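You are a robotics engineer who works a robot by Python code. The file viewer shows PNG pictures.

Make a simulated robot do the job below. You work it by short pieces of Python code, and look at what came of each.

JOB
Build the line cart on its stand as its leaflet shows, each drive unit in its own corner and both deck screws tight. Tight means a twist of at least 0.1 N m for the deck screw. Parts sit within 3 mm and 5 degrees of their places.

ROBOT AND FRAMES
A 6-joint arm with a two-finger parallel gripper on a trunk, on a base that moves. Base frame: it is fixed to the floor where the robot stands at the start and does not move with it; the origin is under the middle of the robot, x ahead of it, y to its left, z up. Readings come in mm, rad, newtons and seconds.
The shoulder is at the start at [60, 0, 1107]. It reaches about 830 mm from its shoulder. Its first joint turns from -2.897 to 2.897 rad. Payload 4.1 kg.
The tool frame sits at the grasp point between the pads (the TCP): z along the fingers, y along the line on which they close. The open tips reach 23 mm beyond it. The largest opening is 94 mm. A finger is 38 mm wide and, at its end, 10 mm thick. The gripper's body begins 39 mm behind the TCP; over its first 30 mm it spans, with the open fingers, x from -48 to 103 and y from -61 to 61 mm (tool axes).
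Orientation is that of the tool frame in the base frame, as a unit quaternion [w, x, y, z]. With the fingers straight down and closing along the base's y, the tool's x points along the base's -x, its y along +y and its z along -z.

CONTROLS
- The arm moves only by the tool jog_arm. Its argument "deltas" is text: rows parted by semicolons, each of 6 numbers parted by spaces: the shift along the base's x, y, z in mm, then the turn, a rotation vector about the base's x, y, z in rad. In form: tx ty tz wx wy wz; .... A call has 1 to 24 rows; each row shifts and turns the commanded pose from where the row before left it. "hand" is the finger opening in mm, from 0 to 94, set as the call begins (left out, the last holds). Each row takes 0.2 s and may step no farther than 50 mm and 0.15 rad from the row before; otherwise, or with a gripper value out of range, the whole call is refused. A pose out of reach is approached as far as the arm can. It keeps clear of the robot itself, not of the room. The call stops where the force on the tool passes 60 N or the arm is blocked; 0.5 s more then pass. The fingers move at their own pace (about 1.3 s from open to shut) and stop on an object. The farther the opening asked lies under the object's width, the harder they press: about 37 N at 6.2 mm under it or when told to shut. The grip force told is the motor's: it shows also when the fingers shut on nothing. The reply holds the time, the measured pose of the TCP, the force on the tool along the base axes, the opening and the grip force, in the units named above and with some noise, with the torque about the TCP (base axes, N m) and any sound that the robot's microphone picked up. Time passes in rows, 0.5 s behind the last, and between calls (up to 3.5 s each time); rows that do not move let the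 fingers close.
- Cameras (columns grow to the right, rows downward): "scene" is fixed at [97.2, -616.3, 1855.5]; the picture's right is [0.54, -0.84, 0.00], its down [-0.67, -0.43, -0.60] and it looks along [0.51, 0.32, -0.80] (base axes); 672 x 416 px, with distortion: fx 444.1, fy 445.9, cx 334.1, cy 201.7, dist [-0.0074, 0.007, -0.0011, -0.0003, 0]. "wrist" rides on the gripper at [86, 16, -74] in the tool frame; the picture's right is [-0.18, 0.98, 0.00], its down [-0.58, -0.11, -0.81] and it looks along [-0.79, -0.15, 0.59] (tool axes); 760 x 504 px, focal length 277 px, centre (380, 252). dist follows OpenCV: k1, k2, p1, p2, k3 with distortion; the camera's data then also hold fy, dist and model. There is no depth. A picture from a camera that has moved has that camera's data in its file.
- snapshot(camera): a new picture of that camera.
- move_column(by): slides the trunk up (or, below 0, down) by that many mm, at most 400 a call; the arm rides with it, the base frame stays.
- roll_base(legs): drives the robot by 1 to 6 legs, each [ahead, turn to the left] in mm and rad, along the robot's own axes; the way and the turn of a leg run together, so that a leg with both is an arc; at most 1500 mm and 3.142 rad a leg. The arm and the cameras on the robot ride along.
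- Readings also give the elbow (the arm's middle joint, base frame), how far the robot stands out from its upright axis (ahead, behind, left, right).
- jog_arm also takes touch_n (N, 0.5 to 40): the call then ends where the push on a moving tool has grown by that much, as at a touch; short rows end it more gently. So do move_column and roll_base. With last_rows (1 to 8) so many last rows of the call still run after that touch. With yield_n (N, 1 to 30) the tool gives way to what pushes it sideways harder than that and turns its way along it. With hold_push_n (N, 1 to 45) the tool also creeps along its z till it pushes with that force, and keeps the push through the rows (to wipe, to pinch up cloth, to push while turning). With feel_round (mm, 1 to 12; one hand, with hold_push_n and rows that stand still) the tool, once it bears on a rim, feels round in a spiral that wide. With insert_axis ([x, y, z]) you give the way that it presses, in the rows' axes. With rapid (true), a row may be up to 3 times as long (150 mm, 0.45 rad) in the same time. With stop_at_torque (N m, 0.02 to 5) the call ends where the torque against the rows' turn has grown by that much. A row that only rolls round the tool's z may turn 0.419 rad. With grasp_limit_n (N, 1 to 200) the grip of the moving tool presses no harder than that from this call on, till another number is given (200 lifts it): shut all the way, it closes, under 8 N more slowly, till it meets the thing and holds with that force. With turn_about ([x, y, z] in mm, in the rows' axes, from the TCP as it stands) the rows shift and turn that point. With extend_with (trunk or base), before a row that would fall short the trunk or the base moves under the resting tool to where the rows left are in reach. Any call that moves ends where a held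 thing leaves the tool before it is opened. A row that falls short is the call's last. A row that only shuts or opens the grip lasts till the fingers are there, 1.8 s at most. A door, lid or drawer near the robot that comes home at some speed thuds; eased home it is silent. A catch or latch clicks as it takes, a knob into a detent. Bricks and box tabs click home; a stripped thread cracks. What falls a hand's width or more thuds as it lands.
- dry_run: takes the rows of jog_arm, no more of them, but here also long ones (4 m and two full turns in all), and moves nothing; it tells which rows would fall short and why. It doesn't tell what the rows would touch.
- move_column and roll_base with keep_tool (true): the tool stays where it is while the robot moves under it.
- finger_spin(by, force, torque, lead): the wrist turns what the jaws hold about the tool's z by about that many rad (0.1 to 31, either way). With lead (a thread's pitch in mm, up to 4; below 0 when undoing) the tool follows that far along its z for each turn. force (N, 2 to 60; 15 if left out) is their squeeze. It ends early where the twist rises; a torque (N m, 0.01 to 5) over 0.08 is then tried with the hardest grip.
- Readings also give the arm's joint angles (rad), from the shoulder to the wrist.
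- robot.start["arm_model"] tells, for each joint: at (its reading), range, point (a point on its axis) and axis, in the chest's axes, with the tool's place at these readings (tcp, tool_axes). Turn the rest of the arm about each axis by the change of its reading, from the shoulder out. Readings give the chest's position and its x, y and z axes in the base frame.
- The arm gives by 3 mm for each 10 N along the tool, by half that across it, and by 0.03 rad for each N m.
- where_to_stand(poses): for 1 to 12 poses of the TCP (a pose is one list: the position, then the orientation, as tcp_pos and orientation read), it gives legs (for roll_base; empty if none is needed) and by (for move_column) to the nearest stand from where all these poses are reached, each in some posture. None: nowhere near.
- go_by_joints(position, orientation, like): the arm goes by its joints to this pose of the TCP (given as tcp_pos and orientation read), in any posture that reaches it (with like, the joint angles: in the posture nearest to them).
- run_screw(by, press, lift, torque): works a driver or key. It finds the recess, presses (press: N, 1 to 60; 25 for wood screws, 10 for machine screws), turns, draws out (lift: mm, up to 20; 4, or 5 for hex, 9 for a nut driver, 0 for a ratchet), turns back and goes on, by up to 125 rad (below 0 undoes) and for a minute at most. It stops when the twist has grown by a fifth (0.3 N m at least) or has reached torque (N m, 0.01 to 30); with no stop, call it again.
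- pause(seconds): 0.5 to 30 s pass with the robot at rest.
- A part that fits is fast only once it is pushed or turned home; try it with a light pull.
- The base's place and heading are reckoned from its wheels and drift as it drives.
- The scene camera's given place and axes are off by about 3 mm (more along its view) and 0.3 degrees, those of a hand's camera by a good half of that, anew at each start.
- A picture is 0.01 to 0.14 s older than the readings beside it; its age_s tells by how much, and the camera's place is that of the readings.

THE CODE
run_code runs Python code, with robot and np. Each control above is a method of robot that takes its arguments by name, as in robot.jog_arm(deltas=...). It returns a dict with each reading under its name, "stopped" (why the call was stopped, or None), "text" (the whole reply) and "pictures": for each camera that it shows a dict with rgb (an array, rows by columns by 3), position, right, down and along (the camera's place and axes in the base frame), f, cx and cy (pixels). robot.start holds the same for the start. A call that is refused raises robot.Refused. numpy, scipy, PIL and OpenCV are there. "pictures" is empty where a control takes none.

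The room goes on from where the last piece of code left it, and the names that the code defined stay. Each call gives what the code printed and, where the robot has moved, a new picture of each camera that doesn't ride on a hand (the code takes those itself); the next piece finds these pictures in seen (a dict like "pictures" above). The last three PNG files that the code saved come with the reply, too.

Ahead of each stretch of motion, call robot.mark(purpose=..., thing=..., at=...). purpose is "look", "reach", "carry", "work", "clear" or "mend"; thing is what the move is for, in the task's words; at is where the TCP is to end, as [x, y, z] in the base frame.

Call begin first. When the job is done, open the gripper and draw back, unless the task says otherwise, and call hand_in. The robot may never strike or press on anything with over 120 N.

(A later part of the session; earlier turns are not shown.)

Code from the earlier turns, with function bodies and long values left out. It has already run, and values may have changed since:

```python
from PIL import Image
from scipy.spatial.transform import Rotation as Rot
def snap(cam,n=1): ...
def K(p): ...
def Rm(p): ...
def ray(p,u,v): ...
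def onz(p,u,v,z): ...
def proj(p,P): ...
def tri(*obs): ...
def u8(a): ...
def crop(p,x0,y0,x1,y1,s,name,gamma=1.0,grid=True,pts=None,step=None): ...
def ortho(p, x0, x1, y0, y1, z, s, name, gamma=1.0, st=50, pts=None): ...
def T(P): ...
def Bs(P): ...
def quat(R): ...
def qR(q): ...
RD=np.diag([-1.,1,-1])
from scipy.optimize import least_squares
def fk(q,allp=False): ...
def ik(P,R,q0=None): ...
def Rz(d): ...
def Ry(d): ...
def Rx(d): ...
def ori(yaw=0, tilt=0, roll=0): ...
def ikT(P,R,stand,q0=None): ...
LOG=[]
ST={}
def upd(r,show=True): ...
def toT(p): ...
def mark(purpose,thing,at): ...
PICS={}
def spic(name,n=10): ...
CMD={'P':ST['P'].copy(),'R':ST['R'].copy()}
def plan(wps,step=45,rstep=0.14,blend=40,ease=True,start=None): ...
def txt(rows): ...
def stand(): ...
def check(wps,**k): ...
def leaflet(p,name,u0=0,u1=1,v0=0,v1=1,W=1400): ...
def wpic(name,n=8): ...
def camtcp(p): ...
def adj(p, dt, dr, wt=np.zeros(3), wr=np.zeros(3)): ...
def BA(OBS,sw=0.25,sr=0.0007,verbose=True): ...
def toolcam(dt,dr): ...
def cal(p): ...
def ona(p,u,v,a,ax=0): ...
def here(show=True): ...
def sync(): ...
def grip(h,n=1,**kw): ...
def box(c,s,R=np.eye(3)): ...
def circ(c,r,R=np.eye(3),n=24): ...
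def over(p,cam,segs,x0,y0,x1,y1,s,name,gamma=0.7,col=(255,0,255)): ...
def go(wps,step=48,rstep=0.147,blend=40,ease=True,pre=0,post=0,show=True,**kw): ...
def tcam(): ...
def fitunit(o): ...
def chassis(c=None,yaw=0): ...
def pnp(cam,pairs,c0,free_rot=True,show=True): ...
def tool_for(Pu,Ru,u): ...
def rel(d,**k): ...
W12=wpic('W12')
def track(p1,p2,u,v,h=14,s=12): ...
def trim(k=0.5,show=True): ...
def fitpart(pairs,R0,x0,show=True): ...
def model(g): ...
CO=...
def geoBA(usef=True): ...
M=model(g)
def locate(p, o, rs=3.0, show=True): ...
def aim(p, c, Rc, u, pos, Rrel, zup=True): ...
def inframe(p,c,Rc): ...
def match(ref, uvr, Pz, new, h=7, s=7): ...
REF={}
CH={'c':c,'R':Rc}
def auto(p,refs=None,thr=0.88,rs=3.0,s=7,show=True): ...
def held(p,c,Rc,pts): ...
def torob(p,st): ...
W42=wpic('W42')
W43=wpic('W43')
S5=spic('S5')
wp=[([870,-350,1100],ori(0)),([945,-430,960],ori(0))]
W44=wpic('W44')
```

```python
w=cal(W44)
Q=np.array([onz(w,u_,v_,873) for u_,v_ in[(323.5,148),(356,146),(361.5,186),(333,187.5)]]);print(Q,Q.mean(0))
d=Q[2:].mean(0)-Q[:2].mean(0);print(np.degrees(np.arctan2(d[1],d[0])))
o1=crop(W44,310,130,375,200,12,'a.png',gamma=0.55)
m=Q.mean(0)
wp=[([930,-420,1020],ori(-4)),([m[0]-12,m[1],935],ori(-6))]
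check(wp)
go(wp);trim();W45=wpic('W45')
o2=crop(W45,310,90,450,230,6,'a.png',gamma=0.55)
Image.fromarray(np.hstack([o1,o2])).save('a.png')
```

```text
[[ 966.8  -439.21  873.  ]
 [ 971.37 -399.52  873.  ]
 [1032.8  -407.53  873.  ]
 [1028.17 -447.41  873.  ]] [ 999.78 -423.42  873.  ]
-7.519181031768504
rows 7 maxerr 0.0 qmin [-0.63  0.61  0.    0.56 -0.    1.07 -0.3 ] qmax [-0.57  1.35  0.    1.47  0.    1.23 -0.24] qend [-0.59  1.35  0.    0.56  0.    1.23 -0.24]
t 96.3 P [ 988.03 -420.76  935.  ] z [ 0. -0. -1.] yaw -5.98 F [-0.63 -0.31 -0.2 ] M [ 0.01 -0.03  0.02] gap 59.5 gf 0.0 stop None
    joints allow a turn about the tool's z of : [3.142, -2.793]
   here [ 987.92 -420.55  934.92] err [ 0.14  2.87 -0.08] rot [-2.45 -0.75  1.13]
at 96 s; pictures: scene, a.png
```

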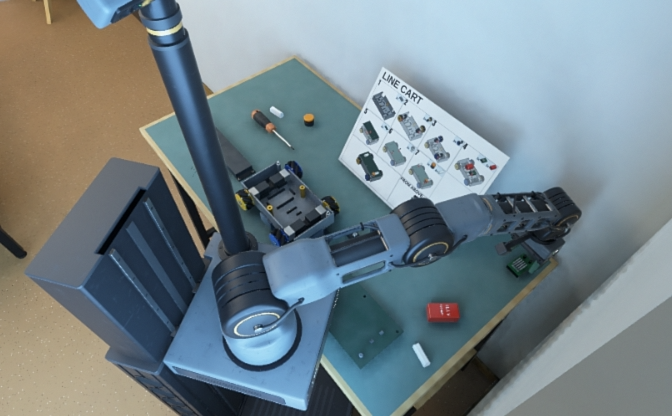

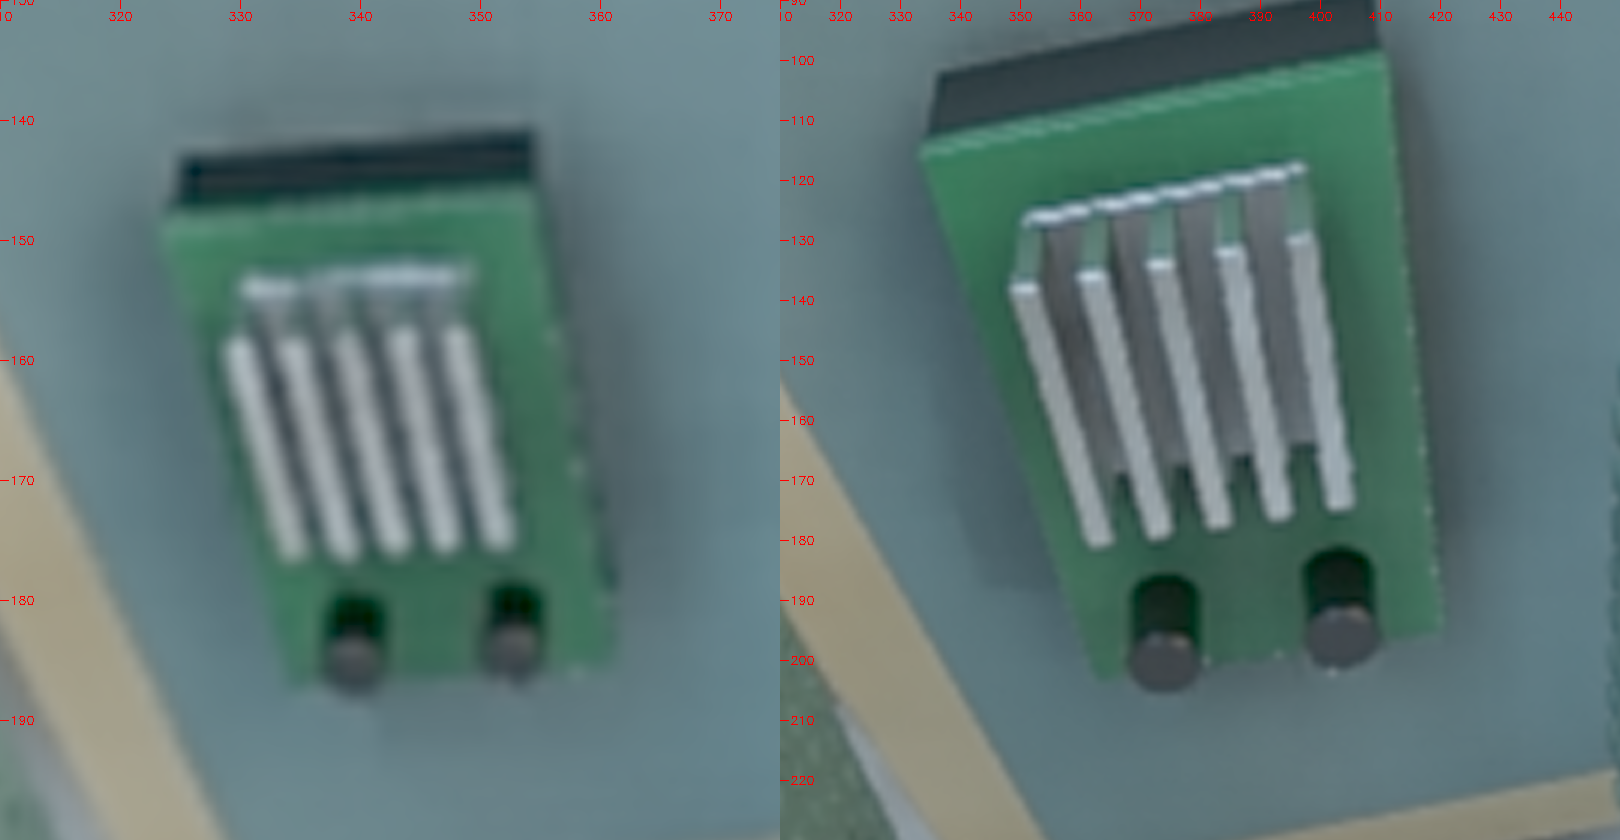

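```python
w4,w5=cal(W44),cal(W45)
BO=dict(nr=((323.2,149),(333.2,115.8)),nl=((354.7,146.7),(411,99.7)),fr=((333.8,187.4),(362.5,204)),fl=((361.6,185.7),(420.4,195.5)),br=((324.8,142.7),(336.2,102.3)),h1=((329.8,158.2),(350.7,138)),h2=((348,157),(396.7,129.5)),h3=((334.4,176.8),(363.3,181.2)),h4=((351.5,176),(403.5,175)),c1=((339.5,185.3),(374,200.5)),c2=((352.6,184.4),(403.6,196.2)))
BX={}
for k,(a_,b_) in BO.items():
    BX[k],e=tri((w4,*a_),(w5,*b_));print(k,BX[k],e)
for z in(860,861.5): print('table',z,onz(w5,336.2,102.3,z))
Q=np.array([onz(w5,*BO[k][1],875) for k in['nr','nl','fl','fr']]);print(Q,Q.mean(0),[np.linalg.norm(Q[i]-Q[i-1]).round(1) for i in range(4)])
d=Q[2:].mean(0)-Q[:2].mean(0);print(np.degrees(np.arctan2(d[1],d[0])),np.degrees(np.arctan2(*(Q[1]-Q[0])[1::-1]))-90)
for t in(0,3,6): print(t,ikT(np.r_[Q.mean(0)[:2],887],ori(-7.3,t),stand(),ST['r']['joint angles']))
c9=REF['W36'];print('key height',ona(c9,478,115.5,-15.7),ona(c9,444,144.5,0.2))
c9=inframe(W12,*locate(W12,dict(postF=(581,255),rF1=(594.3,166),h=(461.9,111.4),bR2=(393.3,107.4),bR1=(342,117))));print('key',ona(c9,464,118.3,0.2),ona(c9,476,115.7,0.2),ona(c9,474,109.4,0.2),onz(c9,466.5,152.3,5),onz(c9,474.5,151,5),onz(c9,466.7,119.5,5))
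```

```text
nr [ 959.53 -434.81  887.1 ] [array([ 0.3, -0. ]), array([-0.7,  0.1])]
nl [ 965.76 -399.76  881.82] [array([-0.5, -0.5]), array([1.3, 1.4])]
fr [1035.71 -449.08  863.31] [array([ 0.5, -0.2]), array([-0.8,  0.5])]
fl [1031.81 -406.9   872.3 ] [array([ 0.2, -0.6]), array([-0.4,  1.4])]
br [ 960.4  -435.08  872.88] [array([0.2, 0. ]), array([-0.4,  0. ])]
h1 [ 965.33 -427.7   898.6 ] [array([0.1, 0. ]), array([-0.1, -0. ])]
h2 [ 970.7  -408.18  893.18] [array([-0.2, -0.3]), array([0.6, 0.8])]
h3 [1002.65 -435.79  882.33] [array([ 0.2, -0.8]), array([-0.4,  1.8])]
h4 [ 998.61 -411.44  890.81] [array([ 0. , -1.1]), array([0.1, 2.6])]
c1 [1023.82 -436.12  875.48] [array([ 0.2, -0.2]), array([-0.4,  0.4])]
c2 [1019.14 -415.79  883.01] [array([ 0.2, -0.4]), array([-0.3,  0.9])]
table 860 [ 965.77 -438.57  860.  ]
table 861.5 [ 965.15 -438.14  861.5 ]
[[ 965.08 -438.3   875.  ]
 [ 968.29 -400.41  875.  ]
 [1028.17 -406.25  875.  ]
 [1024.83 -444.15  875.  ]] [ 996.59 -422.28  875.  ] [np.float64(60.0), np.float64(38.0), np.float64(60.2), np.float64(38.0)]
-5.58007234273726 -4.839139300406259
0 (array([-0.6 ,  1.6 ,  0.  ,  0.22,  0.  ,  1.31, -0.21]), np.float64(3.1547185142198533))
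3 (array([-0.59,  1.47,  0.  ,  0.48,  0.01,  1.14, -0.22]), np.float64(2.044864715436776e-13))
6 (array([-0.59,  1.39,  0.  ,  0.64,  0.03,  1.01, -0.23]), np.float64(7.857068755006159e-13))
key height [-15.7  -22.93   6.98] [  0.2  -43.05   6.82]
chassis [638.56  81.73 886.79] rot mrad [-2.53 -0.29  5.25] res [-0.3 -0.2  0.4  0.3  0.2 -0.2 -0.6  0.1  0.2  0. ]
key [  0.2  -43.61   7.72] [  0.2  -38.98   7.25] [  0.2  -38.34   0.48] [ 15.84 -41.64   5.  ] [ 15.83 -38.27   5.  ] [  1.91 -42.01   5.  ]
at 96 s; pictures: none, as the robot has not moved
```

```python
P,R=camtcp(W45);G=CMD['P']+(np.array([995.0,-422.2,888])-P);RB=ori(-5.3,4)
print(robot.dry_run(deltas=txt(plan([(G,RB)],step=20)[0]))['text'])
go([(G+[0,0,22],RB),(G,RB)],step=18,blend=8,post=1);trim()
W46=wpic('W46')
over(W46,cal(W46),box([996.6,-422.3,868],[60,38,14],Rz(-5.3)),280,100,480,300,6,'a.png',gamma=0.6)
```

```text
every row is in reach
t 97.7 P [ 993.58 -423.89  888.  ] z [ 0.07 -0.01 -1.  ] yaw -5.64 F [-1.39  0.07 -0.5 ] M [ 0.02 -0.03  0.02] gap 59.5 gf 0.2 stop None
    joints allow a turn about the tool's z of : [3.142, -2.618]
   here [ 994.22 -424.3   888.65] err [-0.73 -0.62  0.59] rot [-0.    3.42 -1.47]
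at 98 s; pictures: scene, a.png
```

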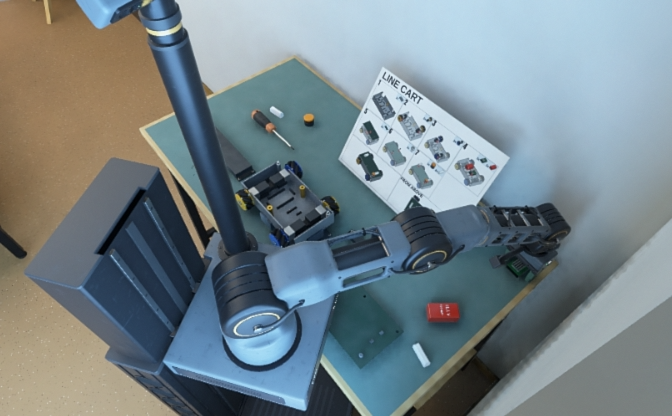

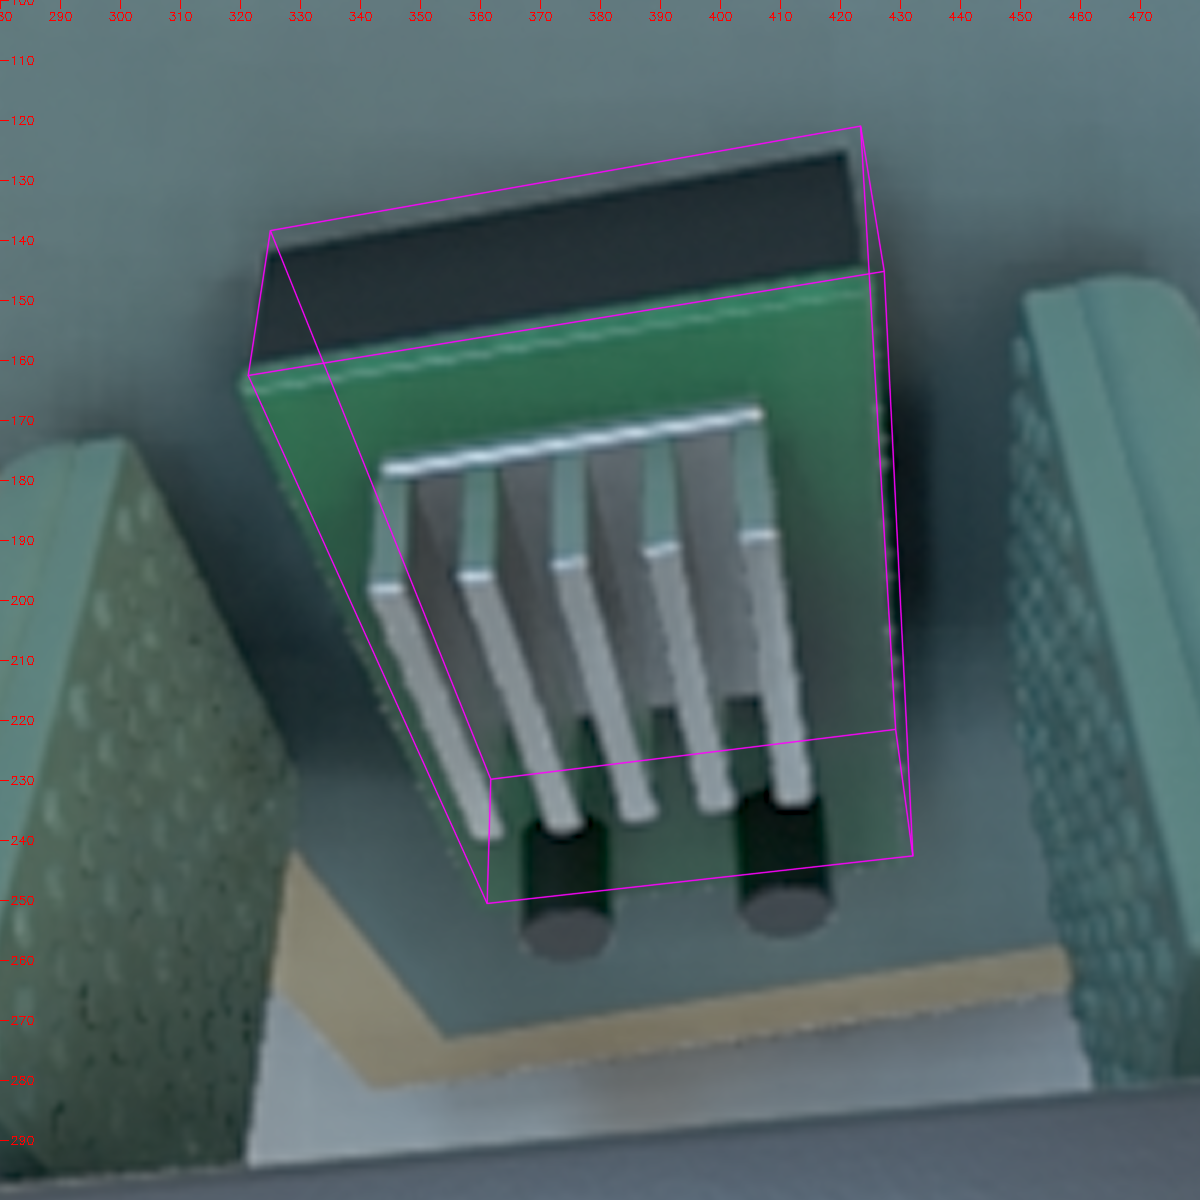

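```python
crop(W46,305,110,445,270,7,'b.png',gamma=0.5)
grip(0);here()
W47=wpic('W47')
crop(W47,305,110,445,270,7,'a.png',gamma=0.5)
```

```text
t 98.8 P [ 993.48 -424.23  887.9 ] z [ 0.07 -0.01 -1.  ] yaw -5.64 F [-0.44  0.07 -0.2 ] M [-0.02 -0.01  0.01] gap 37.2 gf 36.7 stop None
    mean force : [0.17, -0.3, -0.06]
    joints allow a turn about the tool's z of : [3.142, -2.618]
   here [ 994.13 -424.64  888.55] err [-0.33 -0.74  0.33] rot [ 0.05  2.21 -0.96]
at 99 s; pictures: scene, b.png, a.png
```

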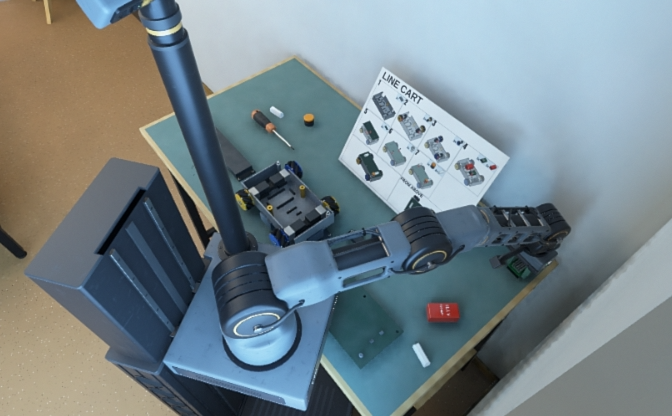

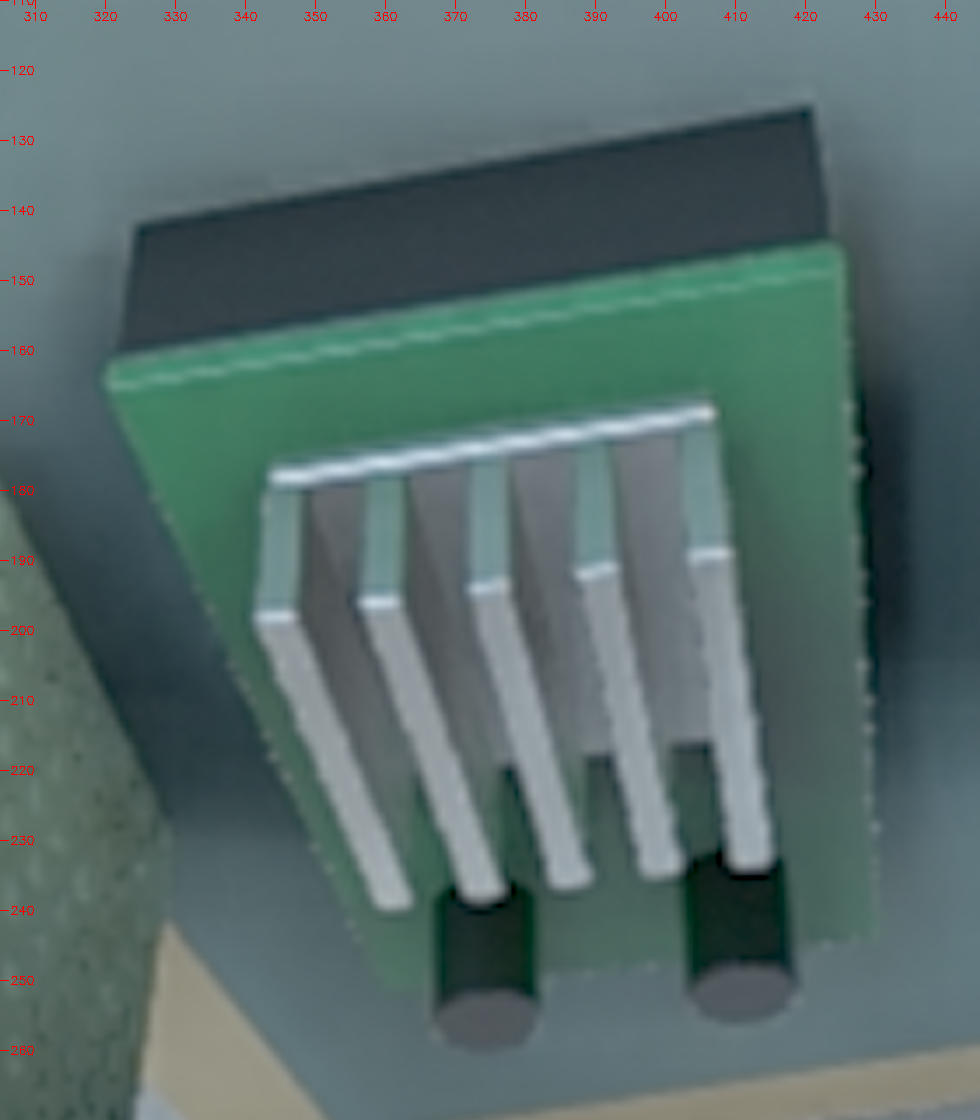

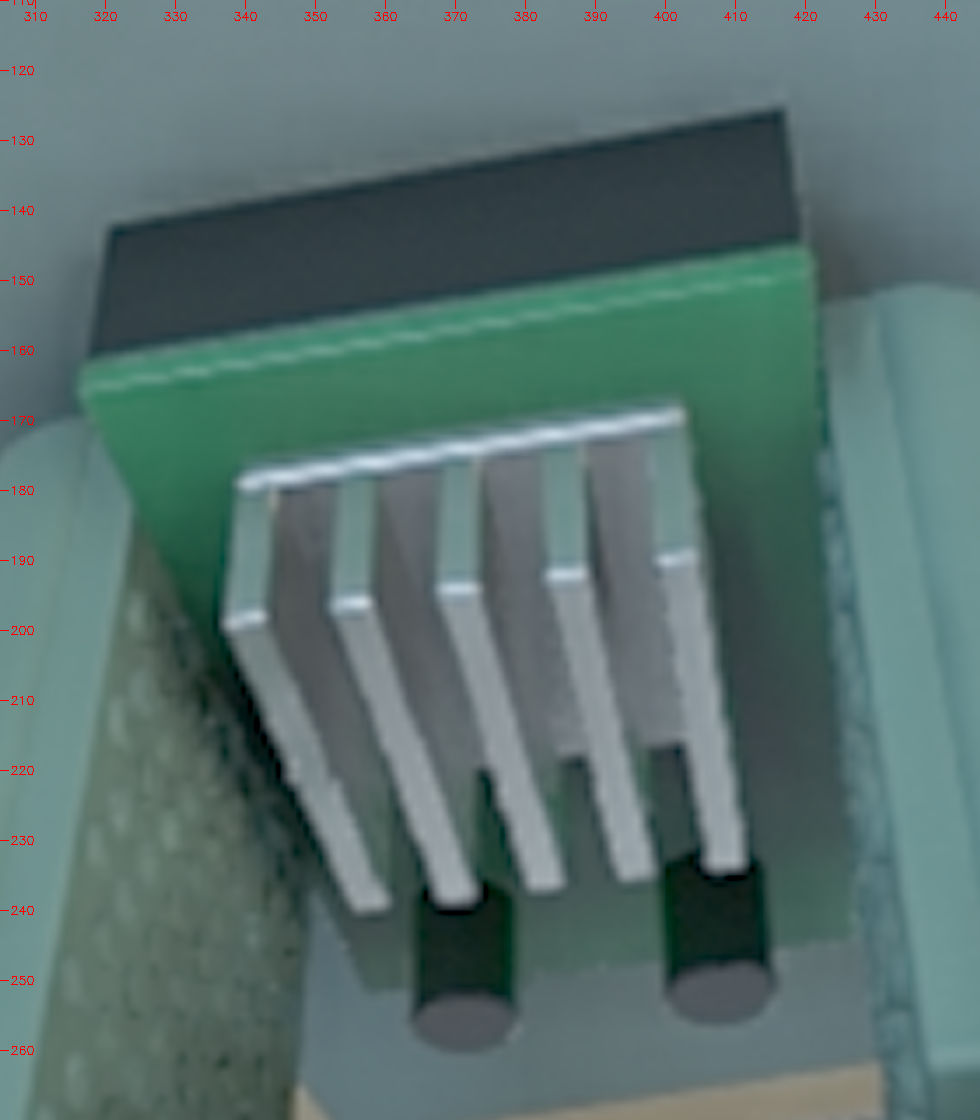

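```python
w6=cal(W46)
B6=dict(nr=(319.8,165.5),nl=(426,148),fr=(360,251.7),fl=(430.7,243.7),br=(324.3,142.2),h1=(344.3,198),h2=(406.5,189.3),h3=(361,240),h4=(412,234.3),c1=(374.3,255.8),c2=(411,251.8))
for k in B6: print(k,*tri((w5,*BO[k][1]),(w6,*B6[k])))
def fit6(pairs,x0,R0=np.eye(3),prior=None,cam=None):
    cam=cam or tcam()
    def f(x):
        R=Rot.from_rotvec(np.radians(x[3:6])).as_matrix()@R0
        return np.concatenate([proj(cam,R@np.array(P,float)+x[:3])-uv for P,uv in pairs]+[(x[3:6]-prior[0])*prior[1] if prior else []])
    s=least_squares(f,list(x0)+[0,0,0]);print(s.x,np.round(s.fun,1));return s.x
for Wd,L,Hh in[(38,60,13.5),(37.6,59.4,13.3)]:
    ub=fit6([([L/2,-Wd/2,-Hh],(316,166)),([L/2,Wd/2,-Hh],(421.8,148.6)),([-L/2,-Wd/2,-Hh],(357.2,252)),([-L/2,Wd/2,-Hh],(427.9,244.1)),([L/2-0.2,-Wd/2+0.2,0],(320.4,142.5)),([L/2-0.2,Wd/2-0.2,0],(417.2,125.2))],[0,0,27])
print(Rot.from_matrix(camtcp(W47)[1].T@ori(-5.5)).as_rotvec(degrees=True))
```

```text
nr [ 962.91 -437.17  879.45] [array([-0.7, -0.2]), array([0.9, 0.2])]
nl [ 966.56 -400.73  878.7 ] [array([-0.9,  0.4]), array([ 1.3, -0.4])]
fr [1023.2  -443.76  876.73] [array([-0.4, -0. ]), array([ 0.5, -0. ])]
fl [1026.82 -406.49  876.48] [array([-0.6,  0.1]), array([ 0.7, -0.1])]
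br [ 962.76 -436.78  867.02] [array([-0.5, -0.1]), array([0.7, 0.1])]
h1 [ 970.11 -430.39  889.89] [array([-0.6, -0.1]), array([0.8, 0. ])]
h2 [ 972.27 -409.11  889.66] [array([-0.9,  0.2]), array([ 1.2, -0.2])]
h3 [ 995.79 -433.24  889.58] [array([-0.6, -0. ]), array([ 0.8, -0. ])]
h4 [ 997.97 -411.79  889.52] [array([-1. ,  0.2]), array([ 1.3, -0.2])]
c1 [1012.7  -432.54  887.5 ] [array([-0.6,  0. ]), array([ 0.7, -0. ])]
c2 [1014.53 -415.2   887.3 ] [array([-0.7,  0.1]), array([ 0.9, -0.1])]
[-0.69  0.02 26.6   0.41  4.24  0.09] [ 0.  -0.1 -0.2 -0.1  0.   0.1 -0.  -0.2 -0.1  0.   0.3  0.1]
[ 0.23  0.19 25.49  0.4   4.26  0.09] [ 0.  -0.1 -0.1 -0.1  0.1  0.1 -0.  -0.2 -0.2  0.1  0.3  0.2]
[-0.01  3.81  0.12]
at 99 s; pictures: none, as the robot has not moved
```

```python
u=np.array([-0.4,0.1,26.2]);RBt=ori(0,4.1)
CH['c']=np.array([641,86,887.]);CH['R']=Rz(0.9)
T0=CH['c']+CH['R']@np.array([0,-30.3,0])-Rz(0.9)@RBt@u;print(T0)
mark('carry','controller board',T0)
wp=[(CMD['P']+[-4,0,40],None),([850,-390,1010],ori(-3,4)),([740,-160,1030],ori(0,4)),([T0[0]+8,T0[1]-15,1000],ori(0.9,4.1)),([T0[0],T0[1],962],None)]
check(wp)
go(wp,blend=50,post=1);trim()
W48=wpic('W48')
over(W48,cal(W48),chassis(CH['c'],0.9),100,0,760,320,2.4,'a.png')
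print(track(W47,W48,341,198,h=10),track(W47,W48,408,245,h=10))
```

```text
[639.21  55.57 913.1 ]
rows 18 maxerr 0.0 qmin [-1.76  0.24  0.    0.64 -0.13  0.43 -0.34] qmax [-0.57  1.35  0.    2.29  0.03  1.08  0.92] qend [-1.76  0.46  0.    2.21 -0.13  0.43  0.92]
t 102.9 P [638.9   54.53 962.  ] z [ 0.07  0.   -1.  ] yaw 0.89 F [ 0.19 -0.89 -0.8 ] M [-0.   -0.05 -0.01] gap 37.2 gf 37.4 stop None
    joints allow a turn about the tool's z of : [2.094, -3.84]
   here [638.76  54.02 963.25] err [-0.45 -1.55  1.25] rot [ 0.16 -2.64 -2.47]
(array([0.  , 0.25]), 0.923) (array([0.  , 0.25]), 0.963)
at 103 s; pictures: scene, a.png
```

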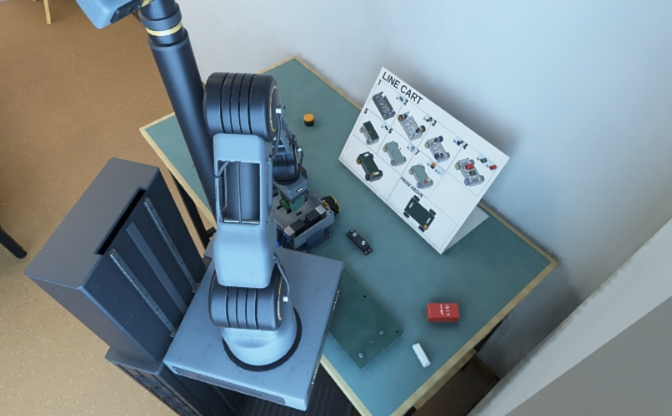

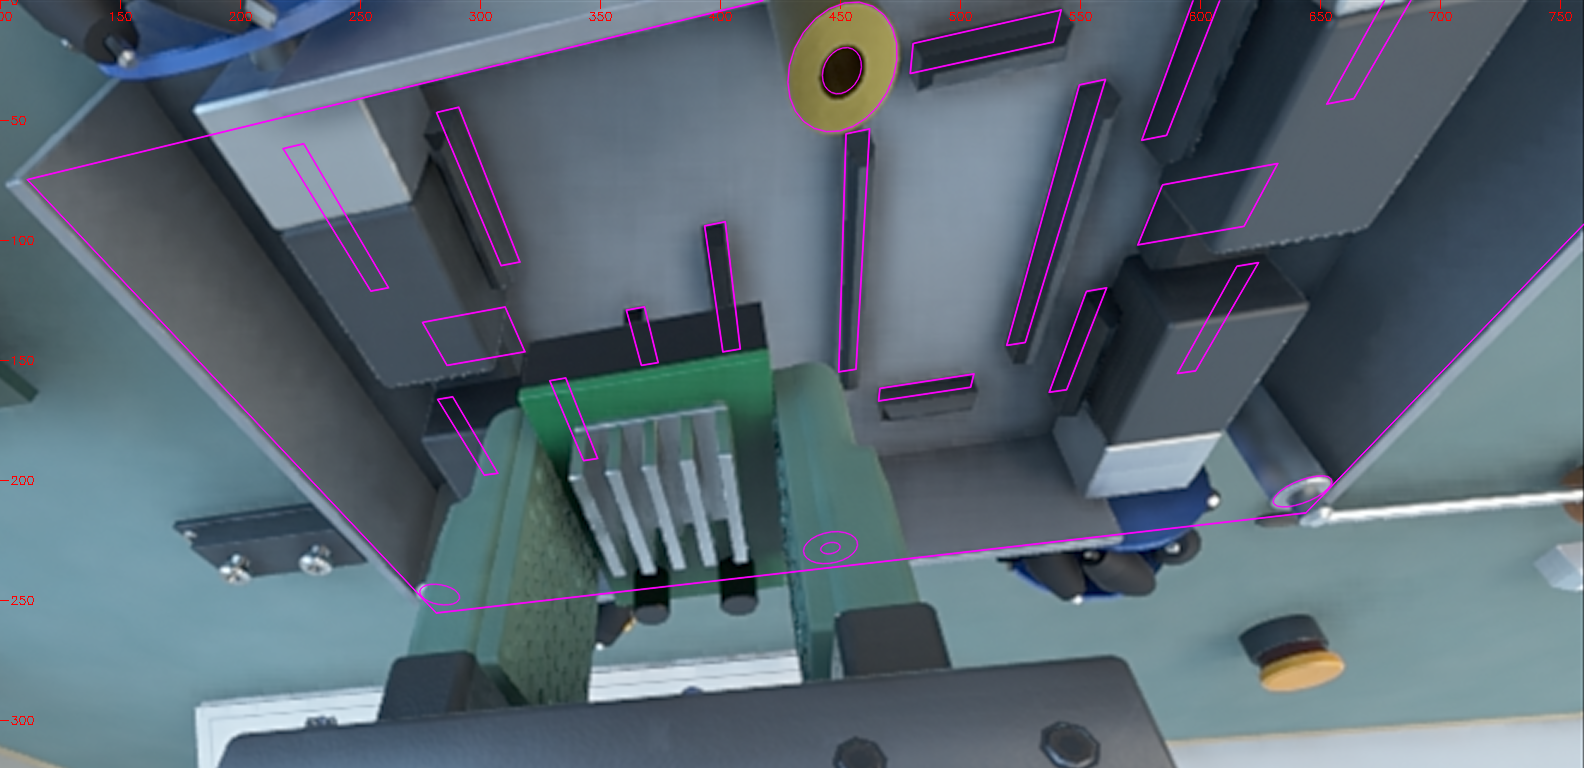

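```python
crop(W48,270,0,620,220,4.4,'b.png',gamma=0.6)
c,Rc=auto(W48,['W36'],thr=0.8);held(W48,c,Rc,dict(ctr=u))
go([aim(W48,c,Rc,u,q,RBt) for q in([0,-30.3,36],[0,-30.3,12])],step=16,blend=3,post=1);trim()
W49=wpic('W49')
c,Rc=auto(W49,['W36'],thr=0.8);held(W49,c,Rc,dict(ctr=u))
crop(W49,250,20,650,260,4,'a.png',gamma=0.6)
```

```text
chassis [639.99  85.23 888.5 ] rot mrad [-4.99  0.56  6.47] {'postN': 0.8, 'h': 0.3, 'h2': 0.3, 'i': 0.4, 'i2': 0.5, 'rF1': 0.6, 'rF2': 0.4, 'rLn': 0.6, 'rLf': 1.5, 'r3': 0.5, 'r2': 0.8, 'r1': 0.6, 'fwL': 1.1}
   ctr [  0.88 -31.32  48.49]
t 103.9 P [636.91  55.15 924.8 ] z [ 0.07 -0.   -1.  ] yaw 0.3 F [ 0.41 -0.29  0.5 ] M [0.   0.03 0.  ] gap 37.2 gf 37.2 stop None
    joints allow a turn about the tool's z of : [1.92, -4.014]
   here [637.91  54.72 924.33] err [-0.26 -1.03 -1.55] rot [-2.49 -1.85  0.51]
chassis [640.22  84.45 886.38] rot mrad [-0.34 -1.47 14.18] {'rF1': 0.6, 'rF2': 1.2, 'rLn': 0.3, 'rLf': 0.9, 'r3': 0.4, 'r2': 0.8, 'r1': 0.7, 'fwL': 1.3}
   ctr [ -0.4  -29.68  11.83]
at 104 s; pictures: scene, b.png, a.png
```

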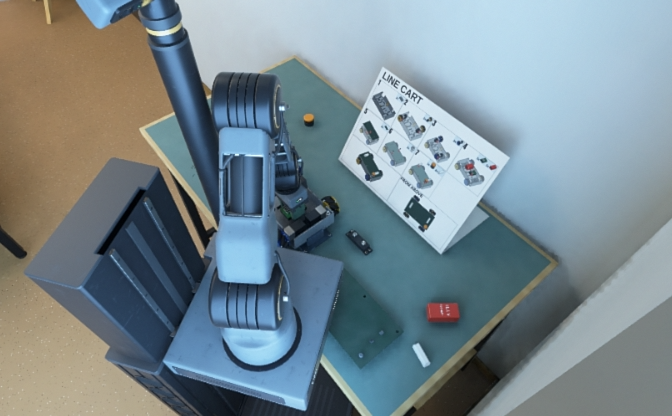

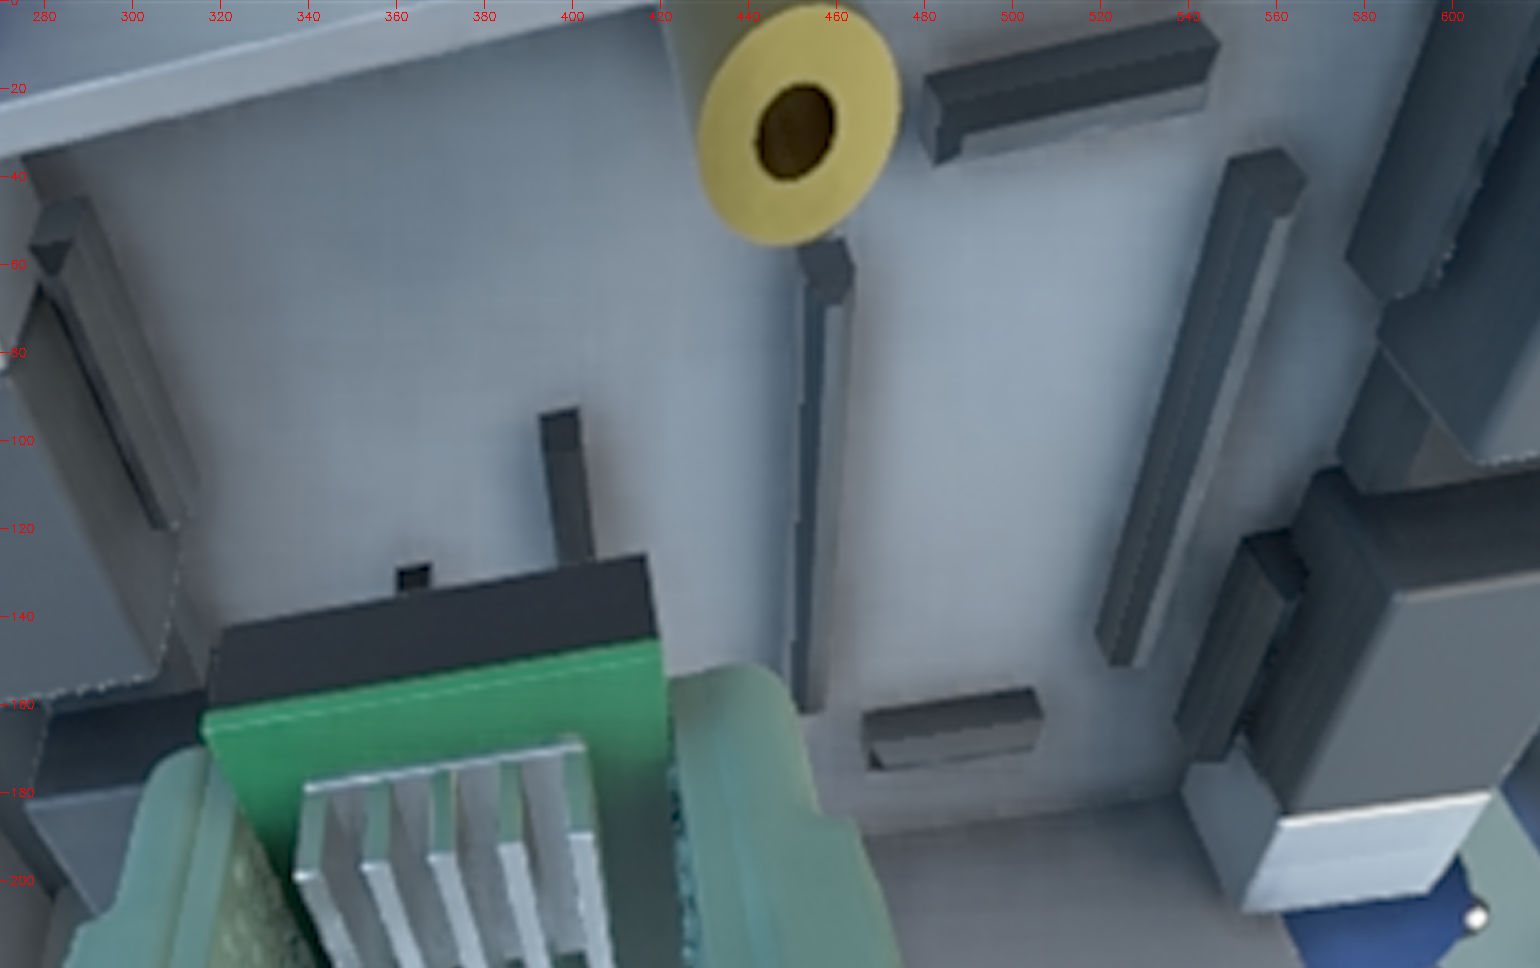

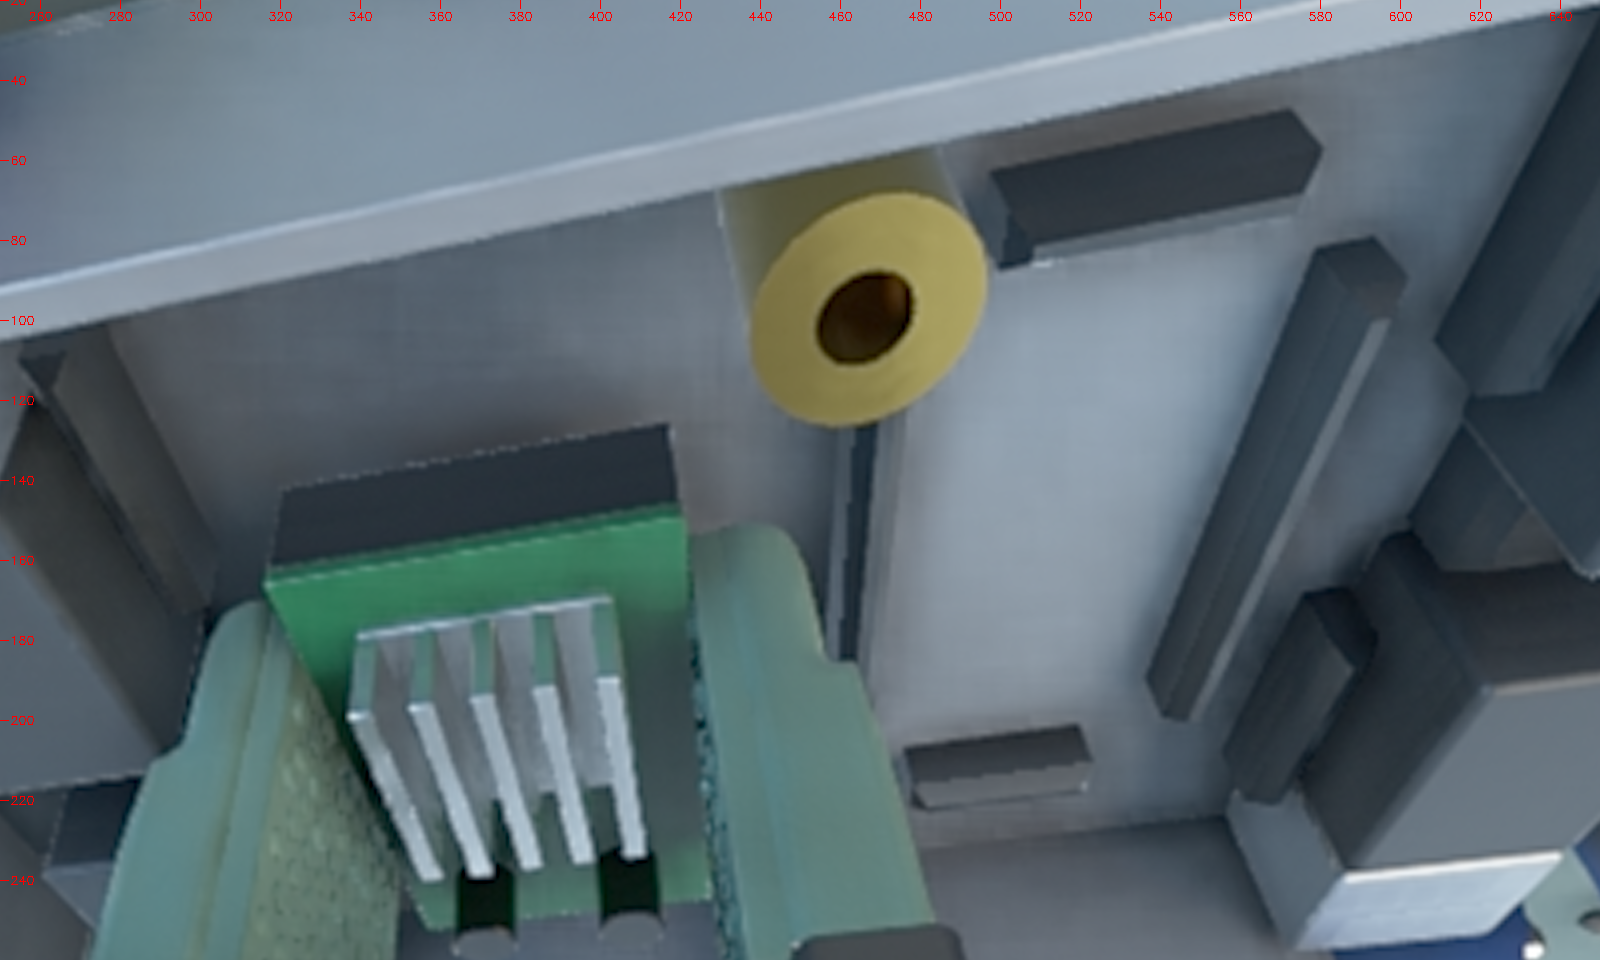

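```python
M['rNo1']=[-39.9,17.9,0];M['rNo2']=[-39.9,41.8,0]
CO['W48']=dict(postN=(450.7,30),i=(392.4,94),i2=(401.5,92.3),h=(360,129),h2=(367.8,127.8),rF1=(466,162.3),rF2=(504.5,156.3),rLn=(549,36),rLf=(518.7,143.5),r3=(575.8,58.6),r2=(552.3,122),r1=(536.8,163.4),b2=(289.5,44.5),rNo1=(480,17),rNo2=(542,3.5))
CO['W49']=dict(postN=(466.3,99.6),rNo1=(497.8,63),rNo2=(572.8,47),rF1=(476,206.8),rF2=(519.5,201.2),rLn=(579.8,81.8),rLf=(536.5,189.6),r3=(608.8,105.2),r2=(576.3,168.5),r1=(556,208))
for n in('W48','W49'):
    c,Rc=locate(PICS[n],CO[n]);held(PICS[n],c,Rc,dict(ctr=u));REF[n]=inframe(PICS[n],c,Rc)
    print(Rot.from_matrix(Rc.T@camtcp(PICS[n])[1]@Rot.from_rotvec(np.radians([0.4,4.24,0.09])).as_matrix()@RD).as_rotvec(degrees=True))
print([onz(REF['W48'],*CO['W48'][k],0) for k in['i','i2','h','h2']])
print('wall',[onz(REF['W49'],u_,v_,38) for u_,v_ in[(255,104),(430,67.3),(640,23.7)]])
```

```text
chassis [640.36  85.58 887.94] rot mrad [-0.5   1.69 11.31] res [-0.1 -0.4  0.   0.3 -0.2  0.3  0.   0.2  0.   0.  -0.4 -0.6  0.3 -0.4  0.4  0.1  0.2  0.2  0.1 -0.4 -0.1 -0.1 -0.1  0.1 -0.  -0.4  0.   0.7 -0.2
  0.5]
   ctr [  0.3  -31.46  49.2 ]
[-0.36 -0.11  0.01]
chassis [640.18  84.92 886.42] rot mrad [-2.4   2.02 13.7 ] res [-0.2 -0.7 -0.4  0.6  0.4  1.  -0.5  0.1  0.4 -0.1 -0.   0.3  0.1 -0.1  0.7 -0.5 -0.1 -0.2 -0.5 -0.2]
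   ctr [ -0.39 -30.17  11.73]
[-0.4  -0.08 -0.49]
[array([-15.82, -22.12,   0.  ]), array([-15.8 , -17.49,   0.  ]), array([  0.11, -42.92,   0.  ]), array([  0.22, -38.43,   0.  ])]
wall [array([-61.49, -50.52,  38.  ]), array([-61.46,  -8.33,  38.  ]), array([-61.35,  32.84,  38.  ])]
at 104 s; pictures: none, as the robot has not moved
```

```python
P0=CMD['P'].copy();R1=Rz(0.25)@Rx(0.3)@CMD['R']
r=go([(P0+[0.4,-0.2,-2.5],R1),(P0+[0.4,-0.2,-16],R1)],step=2.5,ease=False,blend=0,touch_n=6);here();print(P0)
W50=wpic('W50')
c,Rc=auto(W50,['W49']);held(W50,c,Rc,dict(ctr=u))
print(track(W49,W50,341,198,h=10),track(W49,W50,408,240,h=8))
```

```text
t 106.0 P [638.56  56.53 913.4 ] z [ 0.07  0.01 -1.  ] yaw 0.42 F [-0.75  1.02 -1.2 ] M [-0.01  0.1  -0.02] gap 37.2 gf 36.8 stop stopped in row 7: the force on the tool changed by as much as was asked; the commanded pose now lies on the row's line, as far along as the tool got
    joints allow a turn about the tool's z of : [1.92, -4.014]
    heard : snap
    stopped in row 7 : the force on the tool changed by as much as was asked; the commanded pose now lies on the row's line, as far along as the tool got
   here [639.12  56.27 913.07] err [0. 0. 0.] rot [ 0. -0.  0.]
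[637.84  55.32 925.2 ]
chassis [641.09  86.31 886.4 ] rot mrad [ 0.64 -3.13  8.75] {'rF1': 1.1, 'rF2': 0.4, 'rLn': 0.5, 'rLf': 0.3, 'r3': 0.6, 'r2': 0.7, 'r1': 0.9}
   ctr [  0.04 -29.9    0.58]
(array([0.25, 0.  ]), 0.955) (array([0.25, 0.  ]), 0.995)
at 106 s; pictures: scene
```

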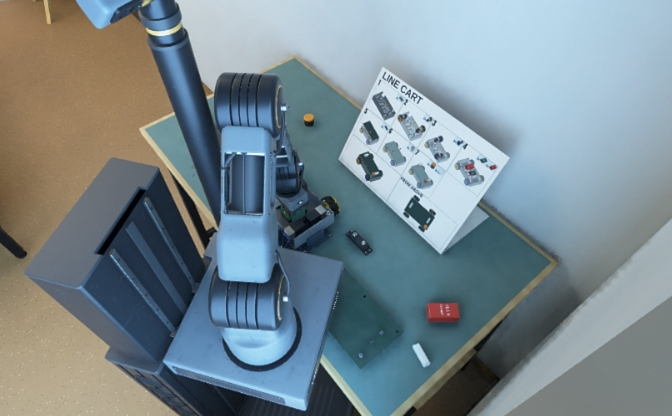

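```python
mark('work','controller board',CMD['P'])
P0=CMD['P'].copy()
r=go([(P0+[0,0,-5],None)],step=2.5,ease=False,post=1);here()
r=go([(P0+[0,0,1.8],None)],step=3.5,ease=False,post=2);here()
W51=wpic('W51')
c,Rc=auto(W51,['W49']);held(W51,c,Rc,dict(ctr=u))
print(track(W50,W51,470,135,h=14),track(W50,W51,600,110,h=14),track(W50,W51,341,198,h=10))
```

```text
t 106.9 P [638.56  56.53 913.4 ] z [ 0.07  0.01 -1.  ] yaw 0.42 F [-3.38  0.36 15.1 ] M [-0.1   0.16  0.02] gap 37.2 gf 37.3 stop None
    joints allow a turn about the tool's z of : [1.92, -4.014]
   here [639.17  56.21 913.07] err [ 0.04 -0.05  5.  ] rot [ 0.38 -0.08  0.2 ]
t 107.8 P [638.56  56.53 913.4 ] z [ 0.07  0.01 -1.  ] yaw 0.42 F [-1.84  4.34 -3.3 ] M [-0.02  0.16 -0.01] gap 37.2 gf 37.0 stop None
    mean force : [0.42, 4.06, -3.02]
    joints allow a turn about the tool's z of : [1.92, -4.014]
   here [639.16  56.24 913.15] err [ 0.03 -0.03 -1.72] rot [0.62 0.12 0.25]
chassis [641.15  86.32 886.47] rot mrad [ 0.04 -2.92  8.63] {'rF1': 0.8, 'rF2': 0.4, 'rLn': 0.3, 'rLf': 0.2, 'r3': 0.4, 'r2': 0.8, 'r1': 1.1}
   ctr [  0.01 -29.92   0.57]
(array([0.25, 0.  ]), 0.999) (array([0., 0.]), 0.998) (array([0., 0.]), 0.994)
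at 108 s; pictures: scene
```

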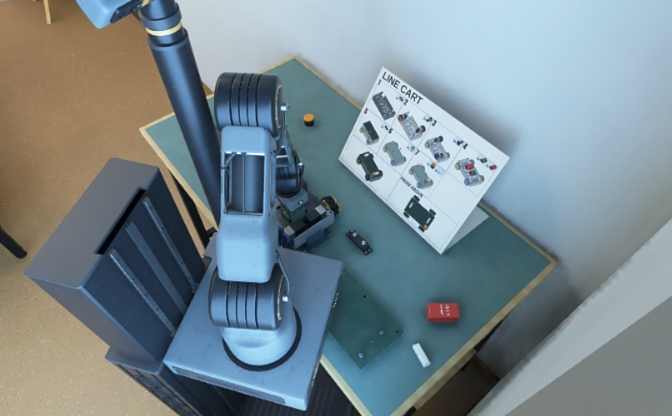

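```python
w=cal(W43)
for z in(884,887,890):
    Q=np.array([onz(w,u_,v_,z) for u_,v_ in[(194.5,32),(242,55.5),(236,124),(194.5,107.5)]]);d=Q[2:].mean(0)-Q[:2].mean(0)
    print(z,Q.mean(0),[np.linalg.norm(Q[i]-Q[i-1]).round(1) for i in range(4)],np.degrees(np.arctan2(d[1],d[0])),Q[:2])
print(onz(w,207,21.5,861.5),onz(w,250.5,44.5,861.5))
Q=np.array([onz(w,u_,v_,887) for u_,v_ in[(194.5,32),(242,55.5),(236,124),(194.5,107.5)]]);m=Q.mean(0);d=Q[2:].mean(0)-Q[:2].mean(0);yb=np.degrees(np.arctan2(d[1],d[0]))
mark('clear','controller board',CMD['P']+[0,0,60])
go([(CMD['P']+[0,0.5,55],None)],step=28,ease=False,pre=3,hand=44);trim(0.8)
W52=wpic('W52')
mark('reach','battery',[m[0],m[1],897])
wp=[([700,-60,1010],ori(-8)),([745,-250,1010],ori(yb+10)),([m[0],m[1],950],ori(yb))]
check(wp)
go(wp,hand=58);trim()
W53=wpic('W53')
c,Rc=auto(W52,['W48'])
over(W52,inframe(W52,c,Rc),box([0,-30.3,6.75],[60,38,13.5]),250,0,620,220,3.5,'a.png')
crop(W53,280,30,480,240,5,'b.png',gamma=0.7)
```

```text
884 [ 750.88 -387.88  884.  ] [np.float64(69.4), np.float64(36.3), np.float64(68.9), np.float64(38.3)] -38.38055626434437 [[ 712.61 -380.72  884.  ]
 [ 734.93 -352.09  884.  ]]
887 [ 749.98 -386.04  887.  ] [np.float64(68.7), np.float64(35.9), np.float64(68.2), np.float64(37.9)] -38.38055626434436 [[ 712.12 -378.96  887.  ]
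 [ 734.2  -350.64  887.  ]]
890 [ 749.08 -384.2   890.  ] [np.float64(67.9), np.float64(35.5), np.float64(67.5), np.float64(37.5)] -38.38055626434437 [[ 711.63 -377.2   890.  ]
 [ 733.47 -349.18  890.  ]]
[ 711.83 -378.03  861.5 ] [ 734.04 -350.36  861.5 ]
t 110.1 P [638.88  56.53 969.9 ] z [ 0.07  0.01 -1.  ] yaw 0.42 F [-0.63  0.32 -1.  ] M [ 0.03 -0.04 -0.02] gap 44.2 gf 0.0 stop None
    joints allow a turn about the tool's z of : [2.094, -3.84]
   here [638.88  55.   970.09] err [-0.24 -1.77  0.22] rot [ 5.29 -1.11  1.99]
rows 12 maxerr 0.0 qmin [-1.7   0.3   0.    2.01 -0.09  0.46  0.22] qmax [-0.48  0.6   0.    2.26 -0.    0.6   0.85] qend [-0.48  0.6   0.    2.01 -0.    0.54  0.22]
t 113.0 P [ 749.31 -387.57  950.  ] z [ 0. -0. -1.] yaw -38.21 F [-0.35 -0.85  0.6 ] M [-0.03  0.02  0.01] gap 58.3 gf 0.0 stop None
    joints allow a turn about the tool's z of : [2.793, -3.142]
   here [ 750.77 -388.42  947.78] err [ 0.79 -2.38 -2.22] rot [-1.89 -2.76  2.88]
chassis [640.39  85.02 886.43] rot mrad [-1.82  0.25 13.81] {'postN': 0.3, 'rF1': 0.5, 'rF2': 0.4, 'rLn': 0.2, 'rLf': 0.5, 'r3': 0.4, 'r2': 0.2, 'r1': 0.1, 'b2': 0.1, 'rNo1': 2.4}
at 113 s; pictures: scene, a.png, b.png
```

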